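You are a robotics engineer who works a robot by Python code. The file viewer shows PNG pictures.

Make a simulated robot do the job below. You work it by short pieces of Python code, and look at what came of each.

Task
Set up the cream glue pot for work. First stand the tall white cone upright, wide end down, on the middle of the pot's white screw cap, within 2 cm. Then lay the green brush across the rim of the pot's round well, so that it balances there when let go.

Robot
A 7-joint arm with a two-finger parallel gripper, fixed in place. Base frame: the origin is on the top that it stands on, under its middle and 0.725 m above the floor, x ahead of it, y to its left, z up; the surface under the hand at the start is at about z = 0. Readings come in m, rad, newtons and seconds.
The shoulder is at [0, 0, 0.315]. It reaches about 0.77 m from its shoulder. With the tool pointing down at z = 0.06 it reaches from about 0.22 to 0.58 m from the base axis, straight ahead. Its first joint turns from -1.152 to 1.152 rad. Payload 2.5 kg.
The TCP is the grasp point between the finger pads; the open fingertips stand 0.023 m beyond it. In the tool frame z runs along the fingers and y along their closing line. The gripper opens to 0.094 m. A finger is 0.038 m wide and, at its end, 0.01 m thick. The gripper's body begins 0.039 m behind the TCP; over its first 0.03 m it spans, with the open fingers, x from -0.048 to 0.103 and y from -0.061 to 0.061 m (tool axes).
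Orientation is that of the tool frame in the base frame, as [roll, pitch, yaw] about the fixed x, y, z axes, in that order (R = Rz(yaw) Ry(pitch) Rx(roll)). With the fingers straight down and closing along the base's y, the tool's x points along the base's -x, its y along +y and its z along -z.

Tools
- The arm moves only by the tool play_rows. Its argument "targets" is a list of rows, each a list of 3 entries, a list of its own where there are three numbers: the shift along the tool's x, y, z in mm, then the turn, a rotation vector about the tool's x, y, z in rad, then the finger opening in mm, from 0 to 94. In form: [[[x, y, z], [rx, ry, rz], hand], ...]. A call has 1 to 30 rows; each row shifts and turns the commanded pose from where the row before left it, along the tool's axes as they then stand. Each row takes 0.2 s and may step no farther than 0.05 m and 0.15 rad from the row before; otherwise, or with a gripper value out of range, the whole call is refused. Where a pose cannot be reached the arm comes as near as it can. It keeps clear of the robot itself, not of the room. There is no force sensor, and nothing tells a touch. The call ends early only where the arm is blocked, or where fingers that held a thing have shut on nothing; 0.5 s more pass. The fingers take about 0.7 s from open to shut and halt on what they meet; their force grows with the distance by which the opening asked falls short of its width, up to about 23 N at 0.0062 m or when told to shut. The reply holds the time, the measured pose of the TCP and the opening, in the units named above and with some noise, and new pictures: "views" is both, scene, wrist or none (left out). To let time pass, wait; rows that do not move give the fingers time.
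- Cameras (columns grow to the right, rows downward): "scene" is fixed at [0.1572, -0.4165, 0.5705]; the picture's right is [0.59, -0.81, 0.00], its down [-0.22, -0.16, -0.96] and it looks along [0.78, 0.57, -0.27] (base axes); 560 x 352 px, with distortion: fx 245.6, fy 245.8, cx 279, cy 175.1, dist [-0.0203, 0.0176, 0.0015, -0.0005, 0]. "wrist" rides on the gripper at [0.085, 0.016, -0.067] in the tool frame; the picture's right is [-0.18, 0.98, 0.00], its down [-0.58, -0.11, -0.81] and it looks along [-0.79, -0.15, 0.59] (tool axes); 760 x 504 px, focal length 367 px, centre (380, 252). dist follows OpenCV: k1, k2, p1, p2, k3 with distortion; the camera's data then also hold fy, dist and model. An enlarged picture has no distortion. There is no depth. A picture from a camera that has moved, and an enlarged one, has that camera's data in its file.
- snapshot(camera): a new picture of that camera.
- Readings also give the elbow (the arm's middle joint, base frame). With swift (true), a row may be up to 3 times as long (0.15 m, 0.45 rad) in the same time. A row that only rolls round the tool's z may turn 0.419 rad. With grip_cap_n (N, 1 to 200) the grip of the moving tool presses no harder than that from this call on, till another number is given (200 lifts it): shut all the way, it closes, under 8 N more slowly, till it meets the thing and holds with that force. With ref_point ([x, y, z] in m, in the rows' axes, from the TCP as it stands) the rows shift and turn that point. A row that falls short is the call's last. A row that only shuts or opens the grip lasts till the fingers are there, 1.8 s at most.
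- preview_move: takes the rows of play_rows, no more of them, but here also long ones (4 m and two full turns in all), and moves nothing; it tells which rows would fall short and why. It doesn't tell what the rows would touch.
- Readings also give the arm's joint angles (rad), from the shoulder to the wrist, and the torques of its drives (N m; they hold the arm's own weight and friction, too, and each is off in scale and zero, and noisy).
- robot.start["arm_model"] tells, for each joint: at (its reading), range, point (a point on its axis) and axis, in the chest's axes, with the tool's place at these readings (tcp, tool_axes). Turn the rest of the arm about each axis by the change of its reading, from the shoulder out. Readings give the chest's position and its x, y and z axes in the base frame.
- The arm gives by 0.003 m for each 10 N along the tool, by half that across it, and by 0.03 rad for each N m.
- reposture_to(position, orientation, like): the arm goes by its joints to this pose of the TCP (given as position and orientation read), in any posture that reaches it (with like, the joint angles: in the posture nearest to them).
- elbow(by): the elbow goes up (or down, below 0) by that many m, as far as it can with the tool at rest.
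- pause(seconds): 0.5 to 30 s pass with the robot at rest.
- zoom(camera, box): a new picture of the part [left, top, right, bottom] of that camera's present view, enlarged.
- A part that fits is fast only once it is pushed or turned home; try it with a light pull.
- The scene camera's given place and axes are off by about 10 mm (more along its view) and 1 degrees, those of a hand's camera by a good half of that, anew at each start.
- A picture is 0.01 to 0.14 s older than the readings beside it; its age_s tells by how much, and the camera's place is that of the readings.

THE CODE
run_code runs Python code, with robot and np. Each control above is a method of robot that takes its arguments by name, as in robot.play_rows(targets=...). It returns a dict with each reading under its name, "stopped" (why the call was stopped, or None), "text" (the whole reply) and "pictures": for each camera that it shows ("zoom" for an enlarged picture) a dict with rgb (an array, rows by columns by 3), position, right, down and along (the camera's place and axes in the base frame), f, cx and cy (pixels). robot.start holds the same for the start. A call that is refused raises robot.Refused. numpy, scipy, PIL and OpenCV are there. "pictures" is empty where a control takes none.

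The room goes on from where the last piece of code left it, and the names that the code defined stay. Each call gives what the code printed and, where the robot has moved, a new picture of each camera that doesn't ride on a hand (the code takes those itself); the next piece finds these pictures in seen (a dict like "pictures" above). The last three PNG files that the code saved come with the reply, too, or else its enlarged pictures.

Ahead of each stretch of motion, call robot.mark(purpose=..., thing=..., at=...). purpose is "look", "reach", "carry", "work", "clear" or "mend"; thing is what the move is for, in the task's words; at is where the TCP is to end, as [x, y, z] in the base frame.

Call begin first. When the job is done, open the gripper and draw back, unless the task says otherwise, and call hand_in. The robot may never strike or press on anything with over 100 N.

Request:
begin()

```text
The code runs in /workdir/runs/start0.
t: 0.0
position: [0.3228, -0.1314, 0.4818]
orientation: [-3.141, 0.0, -3.141]
opening: 0.0942
joint angles: [0.379, 0.077, -0.007, 1.452, 0.0, 1.613, -0.386]
joint torques: [0.58, -5.31, -0.18, -5.98, -0.01, 0.03, -0.05]
elbow: [0.0483, -0.0181, 0.6105]
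chest position: [-0.0004, 0.0006, 0.3154]
chest axes: [[1.0, 0.0, 0.0], [0.0, 1.0, 0.0], [0.0, 0.0, 1.0]]
at 0 s; pictures: scene
```

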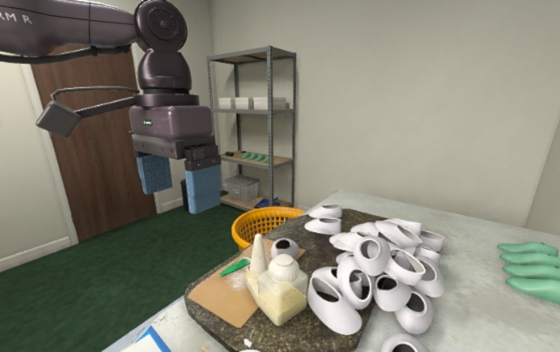

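```python
from PIL import Image
import json
print({k:v for k,v in robot.start.items() if k not in('pictures',)})
print({k:(v if k!='rgb' else v.shape) for k,v in robot.start['pictures']['scene'].items()})
z=robot.zoom(camera='scene',box=[180,210,340,340])
print(z['text'])
zs0=z['pictures']['zoom']
print({k:(v if k!='rgb' else v.shape) for k,v in zs0.items()})
Image.fromarray(zs0['rgb']).save('z0.png')
w=robot.snapshot(camera='wrist')
w0=w['pictures']['wrist']
print({k:(v if k!='rgb' else v.shape) for k,v in w0.items()})
Image.fromarray(w0['rgb']).save('w0.png')
```

```text
{'stopped': None, 'text': 't: 0.0\nposition: [0.3228, -0.1314, 0.4818]\norientation: [-3.141, 0.0, -3.141]\nopening: 0.0942\njoint angles: [0.379, 0.077, -0.007, 1.452, 0.0, 1.613, -0.386]\njoint torques: [0.58, -5.31, -0.18, -5.98, -0.01, 0.03, -0.05]\nelbow: [0.0483, -0.0181, 0.6105]\nchest position: [-0.0004, 0.0006, 0.3154]\nchest axes: [[1.0, 0.0, 0.0], [0.0, 1.0, 0.0], [0.0, 0.0, 1.0]]', 't': 0.0, 'position': [0.3228, -0.1314, 0.4818], 'orientation': [-3.141, 0.0, -3.141], 'opening': 0.0942, 'joint angles': [0.379, 0.077, -0.007, 1.452, 0.0, 1.613, -0.386], 'joint torques': [0.58, -5.31, -0.18, -5.98, -0.01, 0.03, -0.05], 'elbow': [0.0483, -0.0181, 0.6105], 'chest position': [-0.0004, 0.0006, 0.3154], 'chest axes': [[1.0, 0.0, 0.0], [0.0, 1.0, 0.0], [0.0, 0.0, 1.0]], 'arm_model': {'at': [0.37821, 0.07714, -0.00681, 1.45159, 0.00052, 1.61268, -0.38502], 'range': [[-1.11701, 1.11701], [-1.46608, 2.05949], [-2.56563, 2.56563], [0.03491, 2.56563], [-2.86234, 2.86234], [-2.00713, 2.00713], [-3.00197, 3.00197]], 'point': [[0.0, 0.0, -0.115], [0.0, 0.0, 0.0], [0.0065, -0.0026, 0.0897], [0.0468, -0.0188, 0.297], [0.1346, -0.0544, 0.3284], [0.3235, -0.1309, 0.3369], [0.3235, -0.1309, 0.2729]], 'axis': [[0.0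, 0.0, -1.0], [0.3693, 0.9293, 0.0], [0.0717, -0.0285, 0.997], [0.3756, 0.9268, -0.0005], [0.926, -0.3752, 0.042], [0.3756, 0.9268, 0.0], [0.0, 0.0, -1.0]], 'slides': [False, False, False, False, False, False, False], 'tcp': [0.3235, -0.1309, 0.1659], 'tool_axes': [[-1.0, -0.0001, 0.0], [-0.0001, 1.0, 0.0], [0.0, 0.0, -1.0]]}}
{'position': array([ 0.1572, -0.4165,  0.5705]), 'right': array([ 0.5889, -0.8082,  0.    ]), 'down': array([-0.2198, -0.1602, -0.9623]), 'along': array([ 0.7777,  0.5667, -0.272 ]), 'f': 245.6, 'cx': 279.0, 'cy': 175.1, 'fy': 245.8, 'dist': array([-0.0203,  0.0176,  0.0015, -0.0005,  0.    ]), 'model': 'radial', 'age_s': 0.074, 'rgb': (352, 560, 3)}
2.68 times; it has an f, cx and cy of its own
{'position': array([ 0.1572, -0.4165,  0.5705]), 'right': array([ 0.5889, -0.8082,  0.    ]), 'down': array([-0.2198, -0.1602, -0.9623]), 'along': array([ 0.7777,  0.5667, -0.272 ]), 'f': 659.4, 'cx': 331.0, 'cy': -93.7, 'age_s': 0.074, 'rgb': (350, 560, 3)}
{'position': array([ 0.2398, -0.1155,  0.5487]), 'right': array([1.831e-01, 9.831e-01, 8.000e-04]), 'down': array([ 0.5819, -0.109 ,  0.8059]), 'along': array([ 0.7923, -0.1472, -0.592 ]), 'f': 366.7, 'cx': 380.0, 'cy': 252.0, 'age_s': 0.088, 'rgb': (504, 760, 3)}
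at 0 s; pictures: z0.png, w0.png
```

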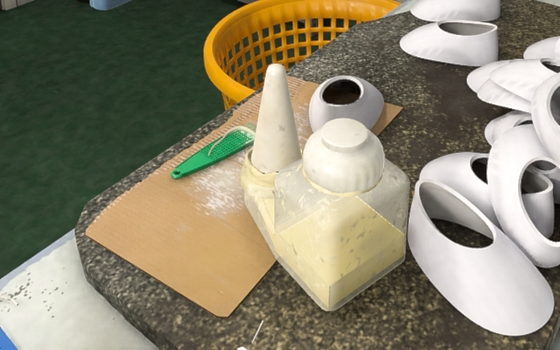

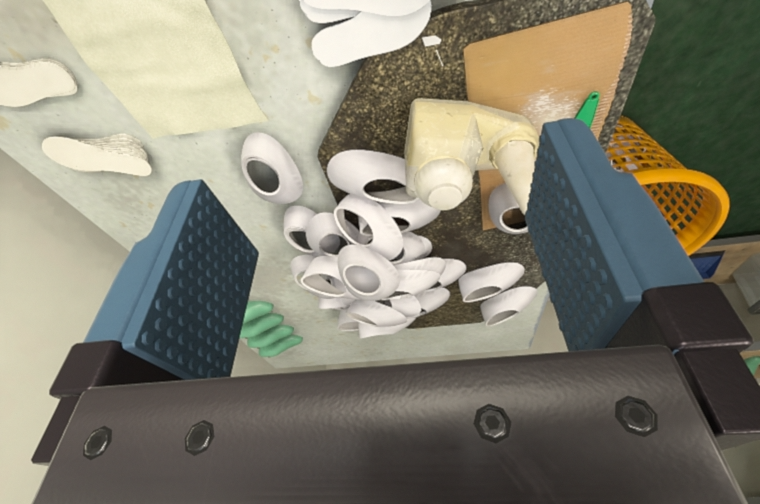

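```python
def info(p): return {k:(v if k!='rgb' else v.shape) for k,v in p.items()}
def zoom(cam,box,name=None,up=1):
    p=robot.zoom(camera=cam,box=box)['pictures']['zoom']
    if name:
        im=Image.fromarray(p['rgb'])
        if up!=1: im=im.resize((int(im.width*up),int(im.height*up)),Image.LANCZOS)
        im.save(name)
    print(info(p))
    return p
zs1=zoom('scene',[225,228,325,290],'zs1.png',2)
zs2=zoom('scene',[205,240,295,296],'zs2.png',2)
zw1=zoom('wrist',[390,70,640,236],'zw1.png',1.5)
```

```text
{'position': array([ 0.1572, -0.4165,  0.5705]), 'right': array([ 0.5889, -0.8082,  0.    ]), 'down': array([-0.2198, -0.1602, -0.9623]), 'along': array([ 0.7777,  0.5667, -0.272 ]), 'f': 1371.4, 'cx': 302.2, 'cy': -293.6, 'age_s': 0.074, 'rgb': (350, 560, 3)}
{'position': array([ 0.1572, -0.4165,  0.5705]), 'right': array([ 0.5889, -0.8082,  0.    ]), 'down': array([-0.2198, -0.1602, -0.9623]), 'along': array([ 0.7777,  0.5667, -0.272 ]), 'f': 1523.2, 'cx': 460.1, 'cy': -401.5, 'age_s': 0.074, 'rgb': (350, 560, 3)}
{'position': array([ 0.2398, -0.1155,  0.5487]), 'right': array([1.831e-01, 9.831e-01, 8.000e-04]), 'down': array([ 0.5819, -0.109 ,  0.8059]), 'along': array([ 0.7923, -0.1472, -0.592 ]), 'f': 1113.4, 'cx': -29.9, 'cy': 552.6, 'age_s': 0.088, 'rgb': (504, 760, 3)}
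at 0 s; pictures: zs1.png, zs2.png, zw1.png
```

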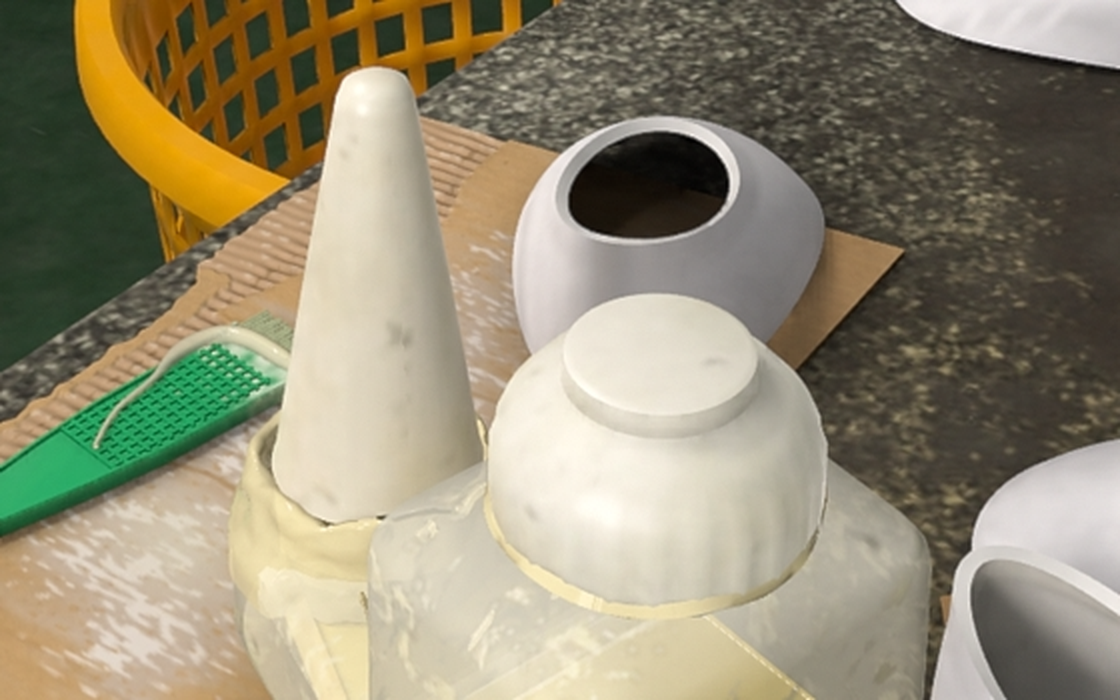

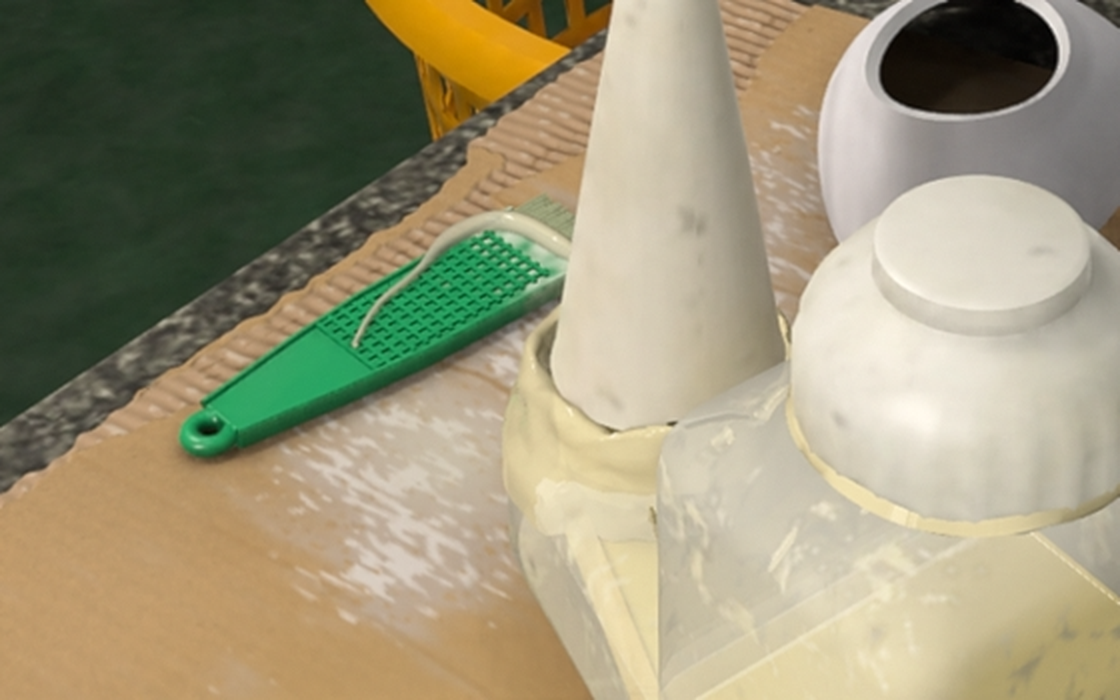

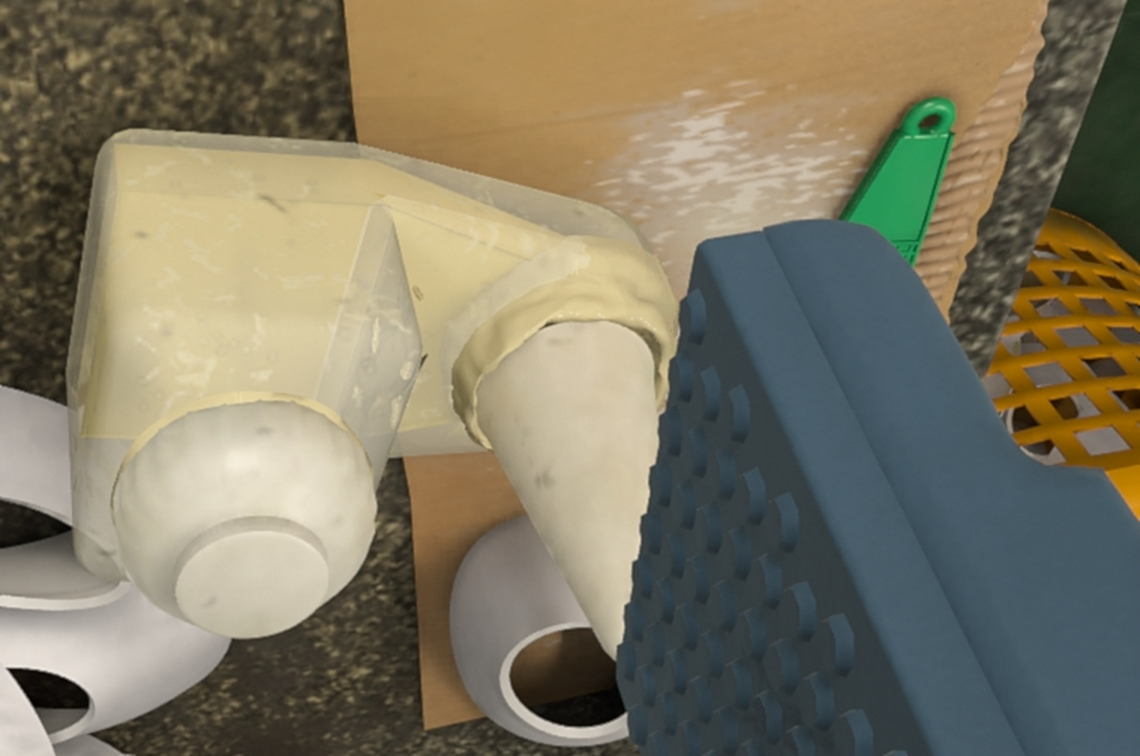

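```python
from scipy.spatial.transform import Rotation as Rot
def ray(p,u,v,s=1):
    u=(u+0.5)/s-0.5 if s!=1 else u; v=(v+0.5)/s-0.5 if s!=1 else v
    d=p['right']*(u-p['cx'])/p['f']+p['down']*(v-p['cy'])/p.get('fy',p['f'])+p['along']
    return np.array(p['position']),d/np.linalg.norm(d)
def tri(*rs):
    A=np.zeros((3,3));b=np.zeros(3)
    for o,d in rs:
        M=np.eye(3)-np.outer(d,d);A+=M;b+=M@o
    X=np.linalg.solve(A,b)
    return X.round(4),[round(float(np.linalg.norm(np.cross(X-o,d))),4) for o,d in rs]
def onz(r,z):
    o,d=r; return (o+d*(z-o[2])/d[2]).round(4)
def proj(p,X,s=1):
    d=np.array(X)-p['position']; zc=d@p['along']
    return np.stack([(p['cx']+p['f']*(d@p['right'])/zc+.5)*s-.5,(p['cy']+p.get('fy',p['f'])*(d@p['down'])/zc+.5)*s-.5],-1)
print('cap',tri(ray(zs1,660,354,2),ray(zw1,252,584,1.5)))
print('capmark',tri(ray(zs1,714,361,2),ray(zw1,210,601,1.5)))
print('hole',tri(ray(zs2,208,428,2),ray(zw1,931,122,1.5)))
print('conemark',tri(ray(zs1,399,333,2),ray(zw1,544,479,1.5)))
print('cardcorner',tri(ray(zs1,904,249,2),ray(zw1,425,729,1.5)))
print('cardcorner2',tri(ray(zs0,86,233),ray(w0,630,3)))
print('cardcorner3',tri(ray(zs0,224,317),ray(w0,466,46)))
print('shoe',tri(ray(zs1,648,181,2),ray(zw1,575,678,1.5)))
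```

```text
cap (array([ 0.6247, -0.0927,  0.1777]), [0.001, 0.001])
capmark (array([ 0.6278, -0.1062,  0.1796]), [0.001, 0.001])
hole (array([0.6047, 0.1473, 0.0309]), [0.0021, 0.0021])
conemark (array([0.6429, 0.0062, 0.1321]), [0.0005, 0.0005])
cardcorner (array([ 0.898 , -0.0052,  0.0291]), [0.0009, 0.0009])
cardcorner2 (array([0.4841, 0.1605, 0.0218]), [0.0026, 0.0026])
cardcorner3 (array([ 0.4954, -0.0436,  0.027 ]), [0.0016, 0.0016])
shoe (array([0.8143, 0.0457, 0.078 ]), [0.0017, 0.0017])
at 0 s; pictures: none, as the robot has not moved
```

```python
print('cone base',tri(ray(zs1,378,458,2),ray(zw1,568,398,1.5)))
cb=tri(ray(zs1,378,458,2),ray(zw1,568,398,1.5))[0]
print('tip',tri(ray(zs1,375,76,2),(cb,np.array([0,0,1.]))))
for n,uv in dict(hole=(208,428),neckL=(203,403),neckR=(238,432),midL=(318,325),midR=(378,372),headL=(500,215),headR=(567,272),brL=(541,196)).items():
    print(n,onz(ray(zs2,*uv,2),0.033))
am=robot.start['arm_model']
CH=np.array([0,0,0.3154])
q0=np.array(am['at']);AX=np.array(am['axis']);PT=np.array(am['point']);RNG=np.array(am['range'])
AX=AX/np.linalg.norm(AX,axis=1)[:,None]
def fk(q,all=False):
    R=np.eye(3);t=np.zeros(3);pts=[]
    for i in range(7):
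        pts.append(R@PT[i]+t+CH)
        Ri=Rot.from_rotvec(AX[i]*(q[i]-q0[i])).as_matrix()
        ti=PT[i]-Ri@PT[i]
        t=R@ti+t;R=R@Ri
    p=R@np.array(am['tcp'])+t+CH; Rt=R@np.array(am['tool_axes']).T
    return (p,Rt,pts) if all else (p,Rt)
from scipy.optimize import least_squares
def ik(p,R,qi):
    def f(q):
        pp,RR=fk(q)
        return np.r_[(pp-p)*10,Rot.from_matrix(RR@R.T).as_rotvec(),0.01*q[2]]
    s=least_squares(f,np.clip(qi,RNG[:,0]+1e-3,RNG[:,1]-1e-3),bounds=(RNG[:,0],RNG[:,1]))
    return s.x.round(3),float(np.linalg.norm(s.fun[:6]).round(4))
def Rtool(yaw,tilt):
    # camera on top; fingers point forward (heading yaw) and down; tilt from vertical
    h=np.array([np.cos(yaw),np.sin(yaw),0]);u=np.array([0,0,1.])
    z=h*np.sin(tilt)-u*np.cos(tilt);x=h*np.cos(tilt)+u*np.sin(tilt)
    return np.stack([x,np.cross(z,x),z],1)
qi=np.array([0,1,0,1,0,0.5,-2.8])
for n,p,yaw,t in [('cone',[.655,.02,.18],-.25,45),('cone',[.655,.02,.18],-.25,35),('coneup',[.655,.02,.30],-.25,45),('cap',[.625,-.093,.28],-.35,45),('brush',[.67,.14,.057],-.05,45),('brush',[.69,.14,.057],-.05,45),('brush',[.67,.14,.057],-.05,38),('well',[.63,.025,.13],-.25,45)]:
    print(n,p,yaw,t,ik(np.array(p),Rtool(yaw,np.radians(t)),qi))
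```

```text
cone base (array([0.658 , 0.0273, 0.0759]), [0.0008, 0.0008])
tip (array([0.6585, 0.0267, 0.1956]), [0.0007, 0.0007])
hole [0.6056 0.1457 0.033 ]
neckL [0.6117 0.1547 0.033 ]
neckR [0.6092 0.138  0.033 ]
midL [0.6534 0.1545 0.033 ]
midR [0.6488 0.1259 0.033 ]
headL [0.7215 0.1494 0.033 ]
headR [0.7126 0.1145 0.033 ]
brL [0.7357 0.1462 0.033 ]
cone [0.655, 0.02, 0.18] -0.25 45 (array([-0.093,  1.049, -0.   ,  1.098, -0.8  ,  0.337, -2.123]), 0.0)
cone [0.655, 0.02, 0.18] -0.25 35 (array([-0.079,  1.102, -0.   ,  0.921, -0.355,  0.562, -2.565]), 0.0)
coneup [0.655, 0.02, 0.3] -0.25 45 (array([-0.093,  0.868,  0.   ,  1.02 , -0.473,  0.549, -2.483]), 0.0)
cap [0.625, -0.093, 0.28] -0.35 45 (array([ 0.1  ,  0.789, -0.   ,  1.233, -0.478,  0.389, -2.516]), 0.0)
brush [0.67, 0.14, 0.057] -0.05 45 (array([-0.26 ,  1.474, -0.   ,  0.668, -0.752,  0.321, -2.193]), 0.0)
brush [0.69, 0.14, 0.057] -0.05 45 (array([-2.510e-01,  1.711e+00, -1.000e-03,  1.820e-01, -4.290e-01,
        5.210e-01, -2.548e+00]), 0.0078)
brush [0.67, 0.14, 0.057] -0.05 38 (array([-0.252,  1.544, -0.   ,  0.47 , -0.379,  0.517, -2.568]), 0.0)
well [0.63, 0.025, 0.13] -0.25 45 (array([-0.107,  1.074, -0.   ,  1.242, -1.294,  0.26 , -1.599]), 0.0)
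at 0 s; pictures: none, as the robot has not moved
```

```python
def Rof(r): return Rot.from_euler('xyz',r['orientation']).as_matrix()
cmd_p=np.array(am['tcp'])+CH; cmd_R=np.diag([-1.,1,-1])
print(cmd_p)
def prof(n,ramp=3):
    v=np.ones(n)
    for i in range(min(ramp,n//2)):
        v[i]=v[-1-i]=(i+1)/(min(ramp,n//2)+1)
    return np.cumsum(v)/v.sum()
def rows_from(poses,p=None,R=None):
    p=cmd_p if p is None else p; R=cmd_R if R is None else R
    rows=[]
    for pp,RR,g in poses:
        rows.append([[round(float(x),3) for x in R.T@(pp-p)*1000],[round(float(x),5) for x in Rot.from_matrix(R.T@RR).as_rotvec()],round(float(g),1)])
        p,R=pp,RR
    return rows
LOG=[]
def play(poses,views='none',**k):
    global cmd_p,cmd_R
    rows=rows_from(poses)
    r=robot.play_rows(targets=rows,views=views,**k)
    cmd_p,cmd_R=np.array(poses[-1][0]),poses[-1][1]
    print(r['text'])
    print('stopped',r['stopped'],'err mm',((np.array(r['position'])-cmd_p)*1000).round(1),'rot',Rot.from_matrix(Rof(r)@cmd_R.T).as_rotvec().round(4))
    LOG.append(r)
    return r
YAW=-0.25;TILT=np.radians(35)
Rg=Rtool(YAW,TILT)
pg=np.array([0.658,0.027,0.172])
pre=pg+np.array([-0.035*np.cos(YAW),-0.035*np.sin(YAW),0.085])
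poses=[]
p0=cmd_p.copy()
for s in prof(24):
    p=p0+(pre-p0)*np.array([s,s,s**1.6])
    poses.append((p,Rtool(np.pi+(2*np.pi+YAW-np.pi)*s,TILT*s),94))
rows=rows_from(poses)
print(max(np.linalg.norm(r[0]) for r in rows),max(np.linalg.norm(r[1]) for r in rows))
print(robot.preview_move(targets=rows)['text'])
print(pre,Rot.from_matrix(Rg).as_euler('xyz'))
q=q0
for p,R,g in poses[::3]:
    q,e=ik(p,R,q);print(p.round(3),q,e)
```

```text
[ 0.3235 -0.1309  0.4813]
22.951643100222693 0.14073411668817193
every row is in reach
[0.62408807 0.03565914 0.257     ] [ 3.14159265 -0.61086524 -0.25      ]
[ 0.327 -0.129  0.481] [ 0.374  0.09   0.     1.437 -0.003  1.621 -0.409] 0.0
[ 0.359 -0.111  0.474] [ 0.28   0.204  0.     1.322 -0.043  1.675 -0.628] 0.0
[ 0.402 -0.087  0.455] [ 0.161  0.35   0.     1.192 -0.128  1.696 -0.928] 0.0
[ 0.445 -0.063  0.429] [ 0.054  0.477  0.     1.102 -0.233  1.646 -1.232] 0.0
[ 0.488 -0.04   0.396] [-0.034  0.577  0.     1.067 -0.335  1.508 -1.527] 0.0
[ 0.531 -0.016  0.357] [-0.095  0.653  0.     1.087 -0.416  1.282 -1.806] 0.0
[0.574 0.008 0.314] [-0.124  0.729  0.     1.125 -0.457  0.987 -2.089] 0.0
[0.613 0.03  0.27 ] [-0.119  0.827  0.     1.125 -0.406  0.693 -2.421] 0.0
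at 0 s; pictures: scene
```

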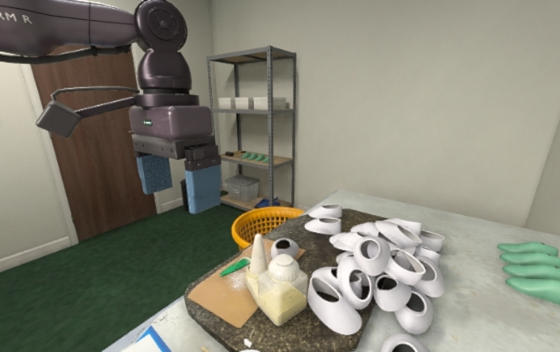

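```python
W0=[zoom('wrist',b) for b in ([395,130,521,214],[470,100,596,184],[520,70,646,154],[400,0,660,172],[400,150,560,256])]
robot.mark(purpose='reach',thing='tall white cone',at=[float(x) for x in pg])
r1=play(poses,views='both')
w1=r1['pictures']['wrist'];print(info(w1))
Image.fromarray(w1['rgb']).resize((1520,1008),Image.LANCZOS).save('w1.png')
```

```text
{'position': array([ 0.2398, -0.1155,  0.5487]), 'right': array([1.831e-01, 9.831e-01, 8.000e-04]), 'down': array([ 0.5819, -0.109 ,  0.8059]), 'along': array([ 0.7923, -0.1472, -0.592 ]), 'f': 2200.3, 'cx': -88.0, 'cy': 732.0, 'age_s': 0.088, 'rgb': (504, 760, 3)}
{'position': array([ 0.2398, -0.1155,  0.5487]), 'right': array([1.831e-01, 9.831e-01, 8.000e-04]), 'down': array([ 0.5819, -0.109 ,  0.8059]), 'along': array([ 0.7923, -0.1472, -0.592 ]), 'f': 2200.3, 'cx': -538.0, 'cy': 912.0, 'age_s': 0.088, 'rgb': (504, 760, 3)}
{'position': array([ 0.2398, -0.1155,  0.5487]), 'right': array([1.831e-01, 9.831e-01, 8.000e-04]), 'down': array([ 0.5819, -0.109 ,  0.8059]), 'along': array([ 0.7923, -0.1472, -0.592 ]), 'f': 2200.3, 'cx': -838.0, 'cy': 1092.0, 'age_s': 0.088, 'rgb': (504, 760, 3)}
{'position': array([ 0.2398, -0.1155,  0.5487]), 'right': array([1.831e-01, 9.831e-01, 8.000e-04]), 'down': array([ 0.5819, -0.109 ,  0.8059]), 'along': array([ 0.7923, -0.1472, -0.592 ]), 'f': 1072.0, 'cx': -58.5, 'cy': 736.6, 'age_s': 0.088, 'rgb': (504, 760, 3)}
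{'position': array([ 0.2398, -0.1155,  0.5487]), 'right': array([1.831e-01, 9.831e-01, 8.000e-04]), 'down': array([ 0.5819, -0.109 ,  0.8059]), 'along': array([ 0.7923, -0.1472, -0.592 ]), 'f': 1741.9, 'cx': -95.0, 'cy': 484.8, 'age_s': 0.088, 'rgb': (504, 760, 3)}
t: 5.3
position: [0.6234, 0.0351, 0.2569]
orientation: [3.139, -0.61, -0.25]
opening: 0.0942
joint angles: [0.103, 0.895, 0.41, 1.117, -0.817, 0.71, -2.311]
joint torques: [0.56, -10.72, 0.89, -5.92, -0.2, -0.26, -0.08]
elbow: [0.2494, -0.0164, 0.484]
joints allow a turn about the tool's z of: [6.283, -0.698]
chest position: [-0.0004, 0.0006, 0.3154]
chest axes: [[1.0, 0.0, 0.0], [0.0, 1.0, 0.0], [0.0, 0.0, 1.0]]
stopped None err mm [-0.7 -0.6 -0.1] rot [-0.0018  0.0014 -0.0015]
{'position': array([0.6498, 0.0133, 0.3605]), 'right': array([-0.3912, -0.9142, -0.1058]), 'down': array([-0.8816,  0.3393,  0.3281]), 'along': array([-0.264 ,  0.2216, -0.9387]), 'f': 366.7, 'cx': 380.0, 'cy': 252.0, 'age_s': 0.097, 'rgb': (504, 760, 3)}
at 5 s; pictures: scene, w1.png
```

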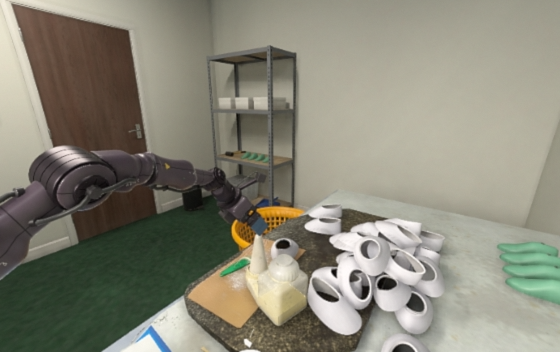

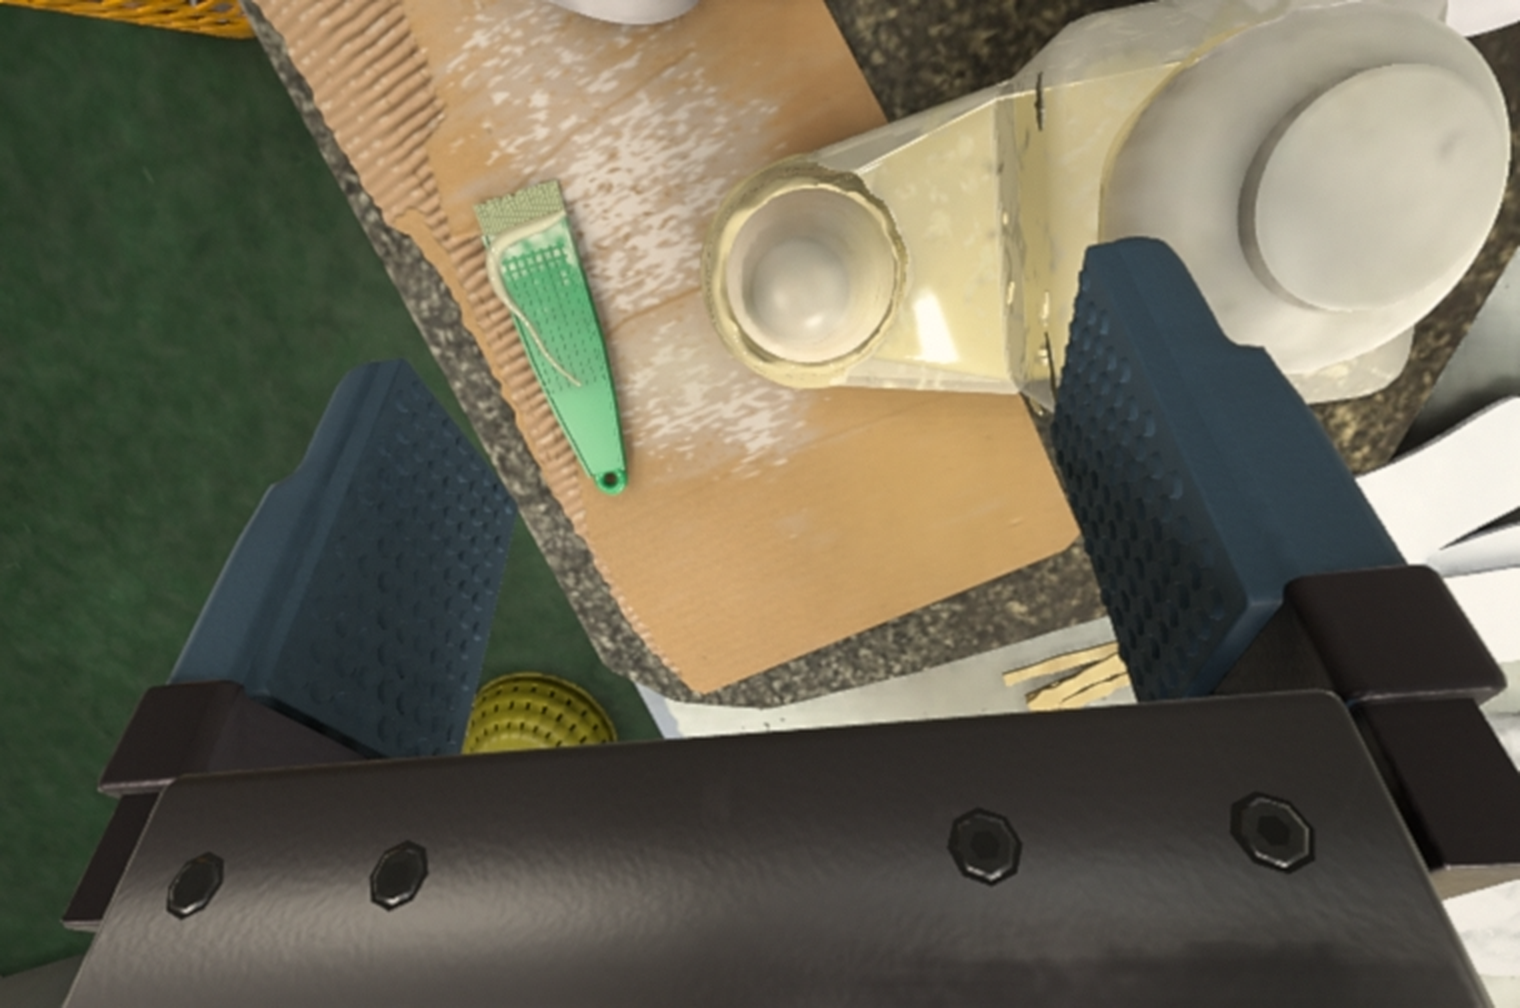

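```python
z1c=zoom('wrist',[310,70,500,196],'a.png',1.5)
z1b=zoom('wrist',[150,80,410,252],'b.png',1.5)
z1k=zoom('wrist',[490,0,760,180],'c.png',1.5)
z1d=zoom('wrist',[270,170,560,362])
```

```text
{'position': array([0.6498, 0.0133, 0.3605]), 'right': array([-0.3912, -0.9142, -0.1058]), 'down': array([-0.8816,  0.3393,  0.3281]), 'along': array([-0.264 ,  0.2216, -0.9387]), 'f': 1466.9, 'cx': 280.0, 'cy': 728.0, 'age_s': 0.097, 'rgb': (504, 760, 3)}
{'position': array([0.6498, 0.0133, 0.3605]), 'right': array([-0.3912, -0.9142, -0.1058]), 'down': array([-0.8816,  0.3393,  0.3281]), 'along': array([-0.264 ,  0.2216, -0.9387]), 'f': 1072.0, 'cx': 672.3, 'cy': 503.4, 'age_s': 0.097, 'rgb': (504, 760, 3)}
{'position': array([0.6498, 0.0133, 0.3605]), 'right': array([-0.3912, -0.9142, -0.1058]), 'down': array([-0.8816,  0.3393,  0.3281]), 'along': array([-0.264 ,  0.2216, -0.9387]), 'f': 1026.8, 'cx': -304.0, 'cy': 705.6, 'age_s': 0.097, 'rgb': (504, 760, 3)}
{'position': array([0.6498, 0.0133, 0.3605]), 'right': array([-0.3912, -0.9142, -0.1058]), 'down': array([-0.8816,  0.3393,  0.3281]), 'along': array([-0.264 ,  0.2216, -0.9387]), 'f': 961.1, 'cx': 288.3, 'cy': 215.3, 'age_s': 0.097, 'rgb': (504, 760, 3)}
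at 5 s; pictures: a.png, b.png, c.png
```

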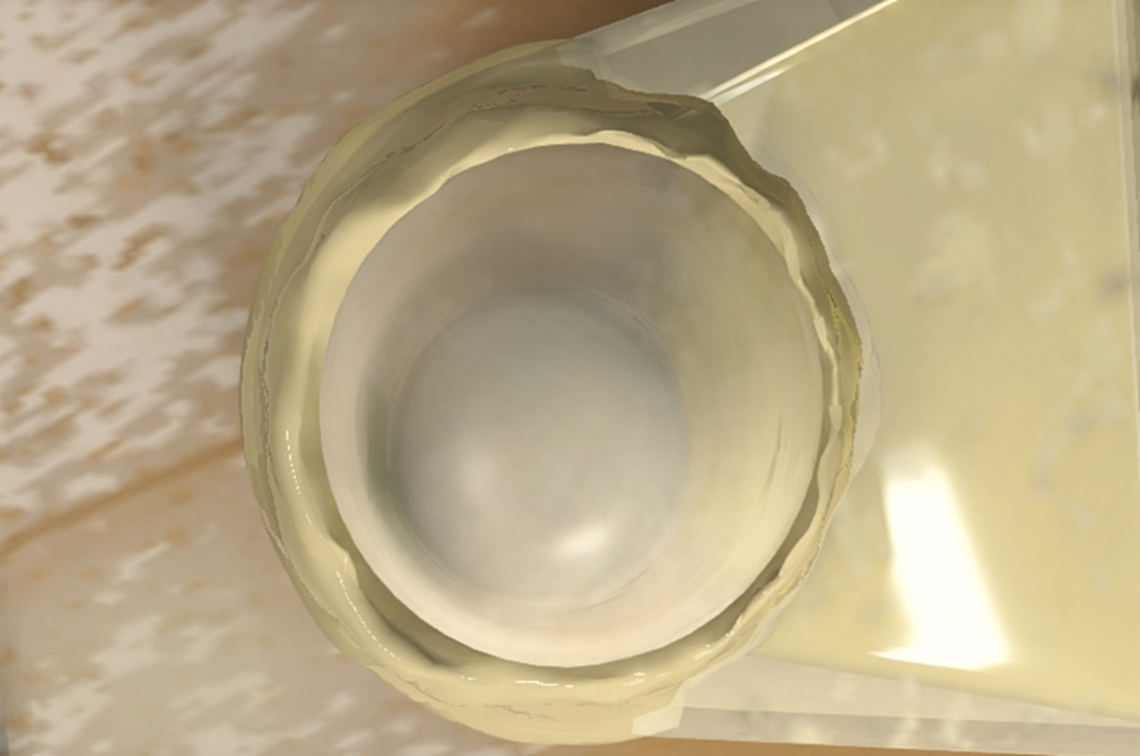

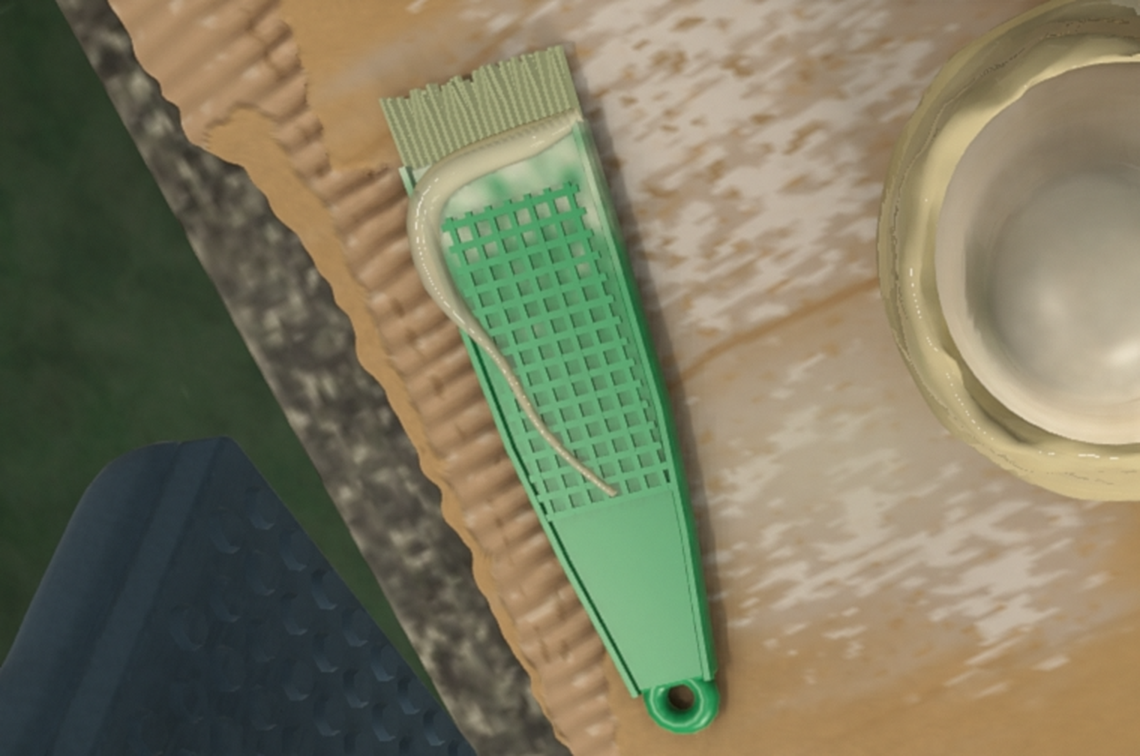

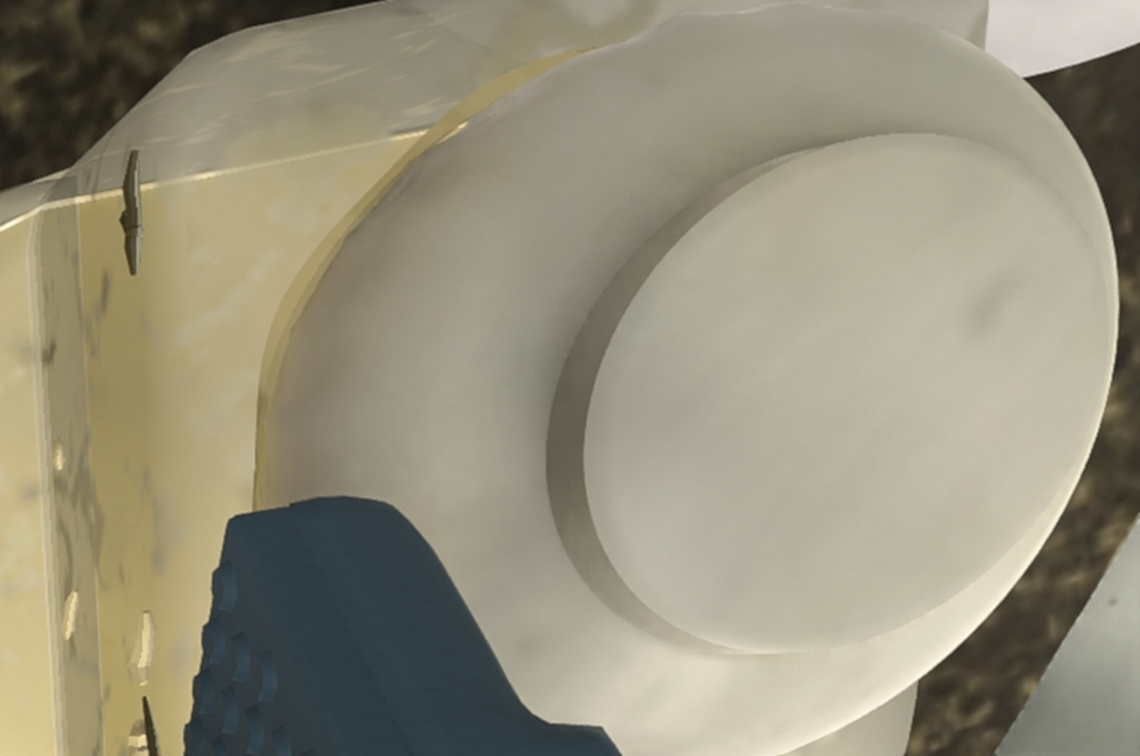

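```python
s1g=zoom('scene',[205,185,305,247],'a.png',2)
z1l=zoom('wrist',[20,165,320,480],'b.png',2)
z1r=zoom('wrist',[460,105,760,460],'c.png',2)
```

```text
{'position': array([ 0.1572, -0.4165,  0.5705]), 'right': array([ 0.589 , -0.8082,  0.    ]), 'down': array([-0.2198, -0.1602, -0.9623]), 'along': array([ 0.7777,  0.5667, -0.272 ]), 'f': 1373.6, 'cx': 414.4, 'cy': -53.7, 'age_s': 0.084, 'rgb': (350, 560, 3)}
{'position': array([0.6498, 0.0133, 0.3605]), 'right': array([-0.3912, -0.9142, -0.1058]), 'down': array([-0.8816,  0.3393,  0.3281]), 'along': array([-0.264 ,  0.2216, -0.9387]), 'f': 586.8, 'cx': 608.0, 'cy': 139.2, 'age_s': 0.097, 'rgb': (504, 760, 3)}
{'position': array([0.6498, 0.0133, 0.3605]), 'right': array([-0.3912, -0.9142, -0.1058]), 'down': array([-0.8816,  0.3393,  0.3281]), 'along': array([-0.264 ,  0.2216, -0.9387]), 'f': 520.6, 'cx': 220.5, 'cy': 208.7, 'age_s': 0.097, 'rgb': (504, 760, 3)}
at 5 s; pictures: a.png, b.png, c.png
```

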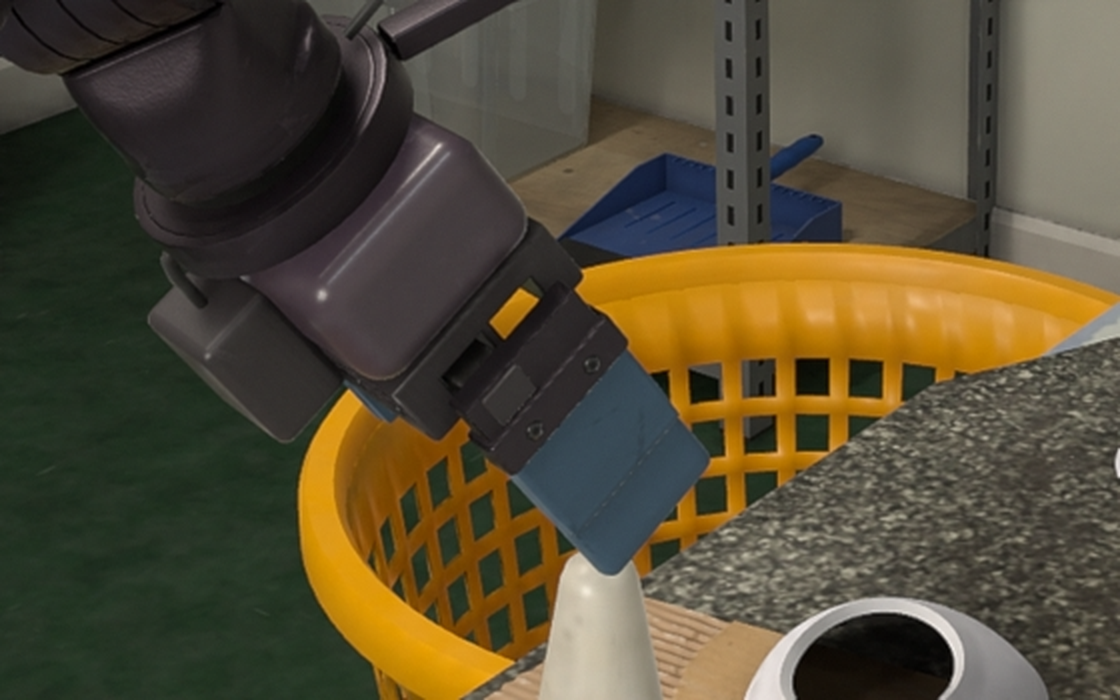

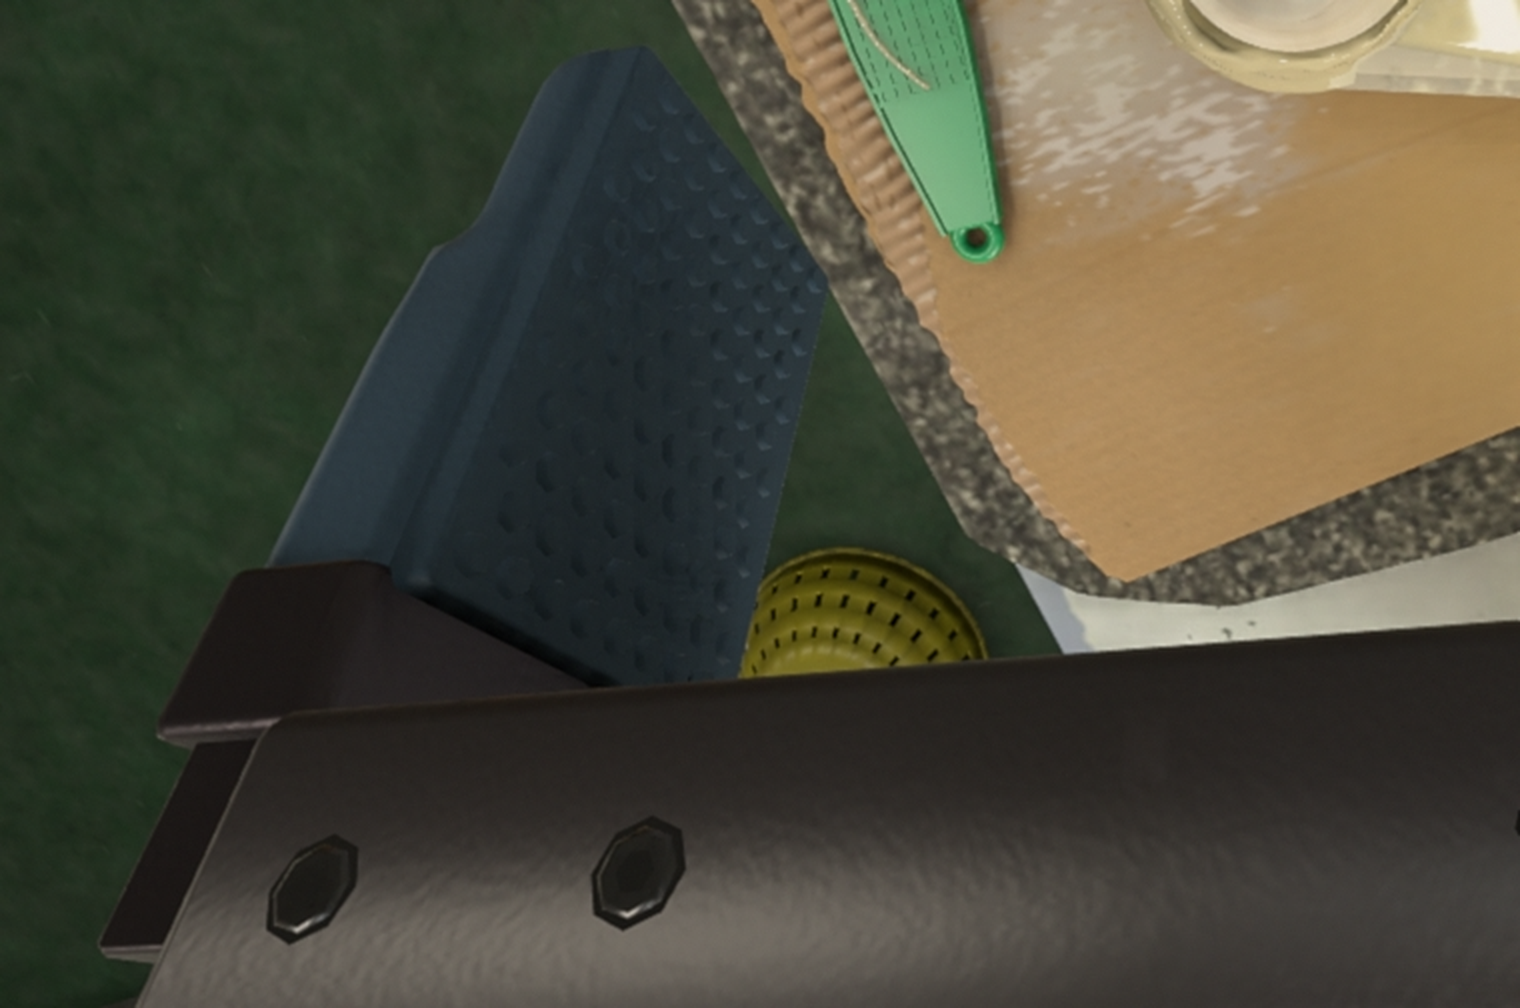

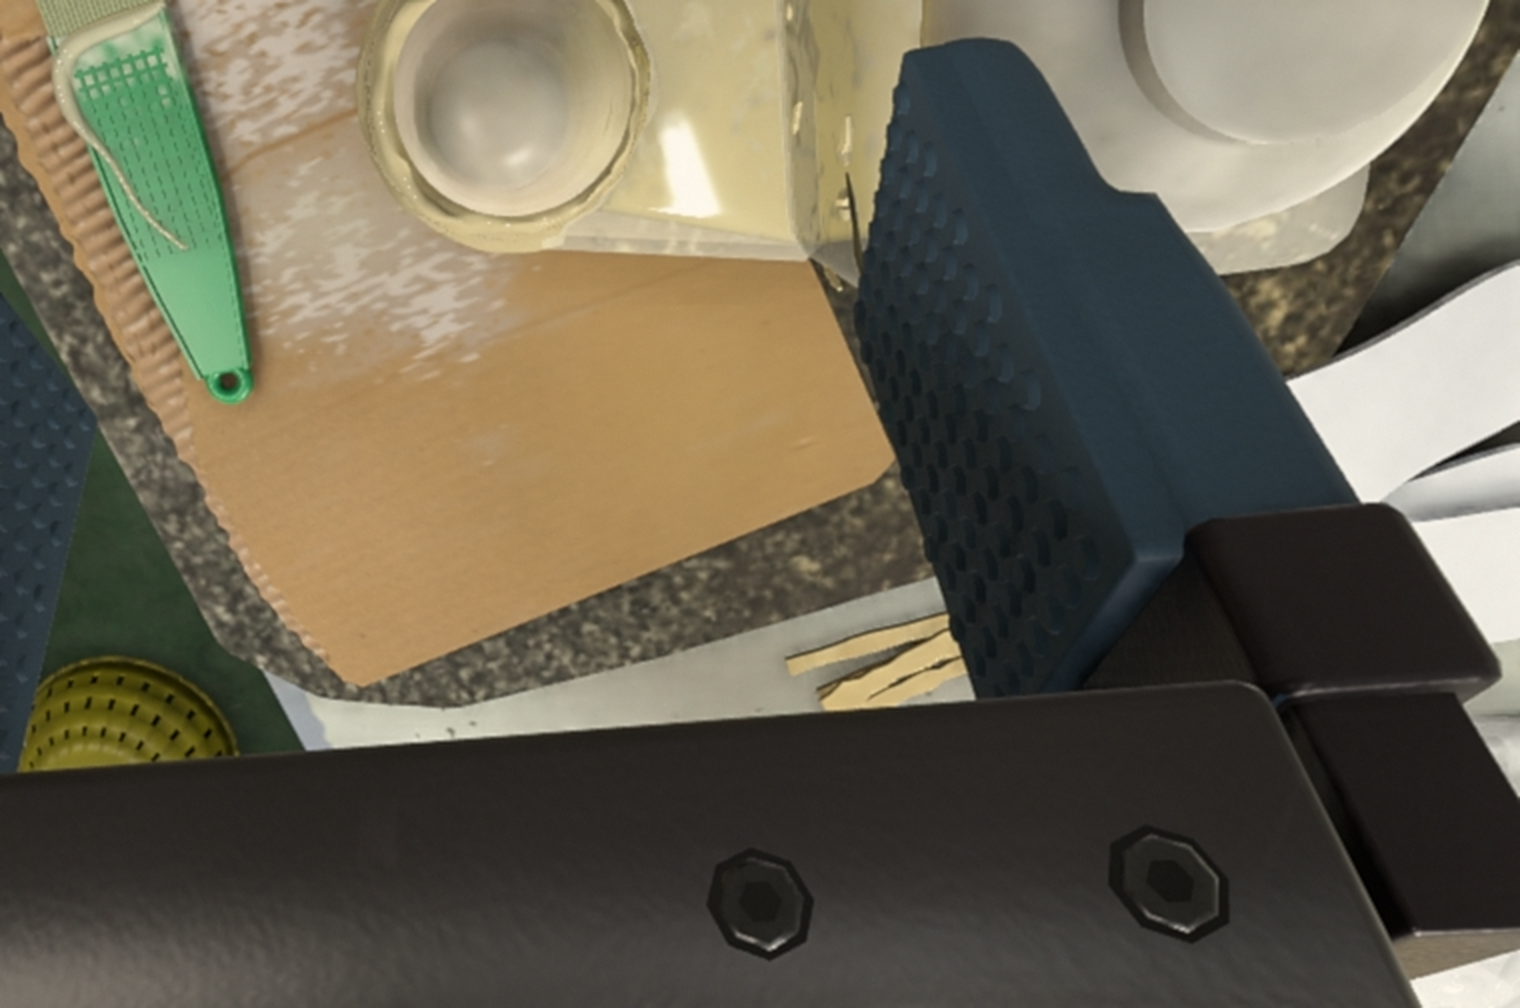

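```python
import cv2
def rect(p,z,x0,x1,y0,y1,res=0.0005):
    xs=np.arange(x1,x0,-res);ys=np.arange(y1,y0,-res)
    X,Y=np.meshgrid(xs,ys,indexing='ij')
    uv=proj(p,np.stack([X,Y,np.full_like(X,z)],-1)).astype(np.float32)
    return cv2.remap(p['rgb'],uv[...,0],uv[...,1],cv2.INTER_CUBIC),xs,ys
B=(0.44,0.80,-0.08,0.22)
ims=[rect(p,0.026,*B)[0] for p in (W0[3],w1,zs0)]
Image.fromarray(np.hstack(ims)).save('a.png')
im=Image.fromarray(robot.start['pictures']['scene']['rgb']).crop((120,130,240,220)).resize((1200,900),Image.BICUBIC);im.save('b.png')
Image.fromarray(np.vstack([np.hstack([W0[0]['rgb'],W0[1]['rgb']]),np.hstack([W0[2]['rgb'],W0[3]['rgb']])])).save('c.png')
```

```text
at 5 s; pictures: a.png, b.png, c.png
```

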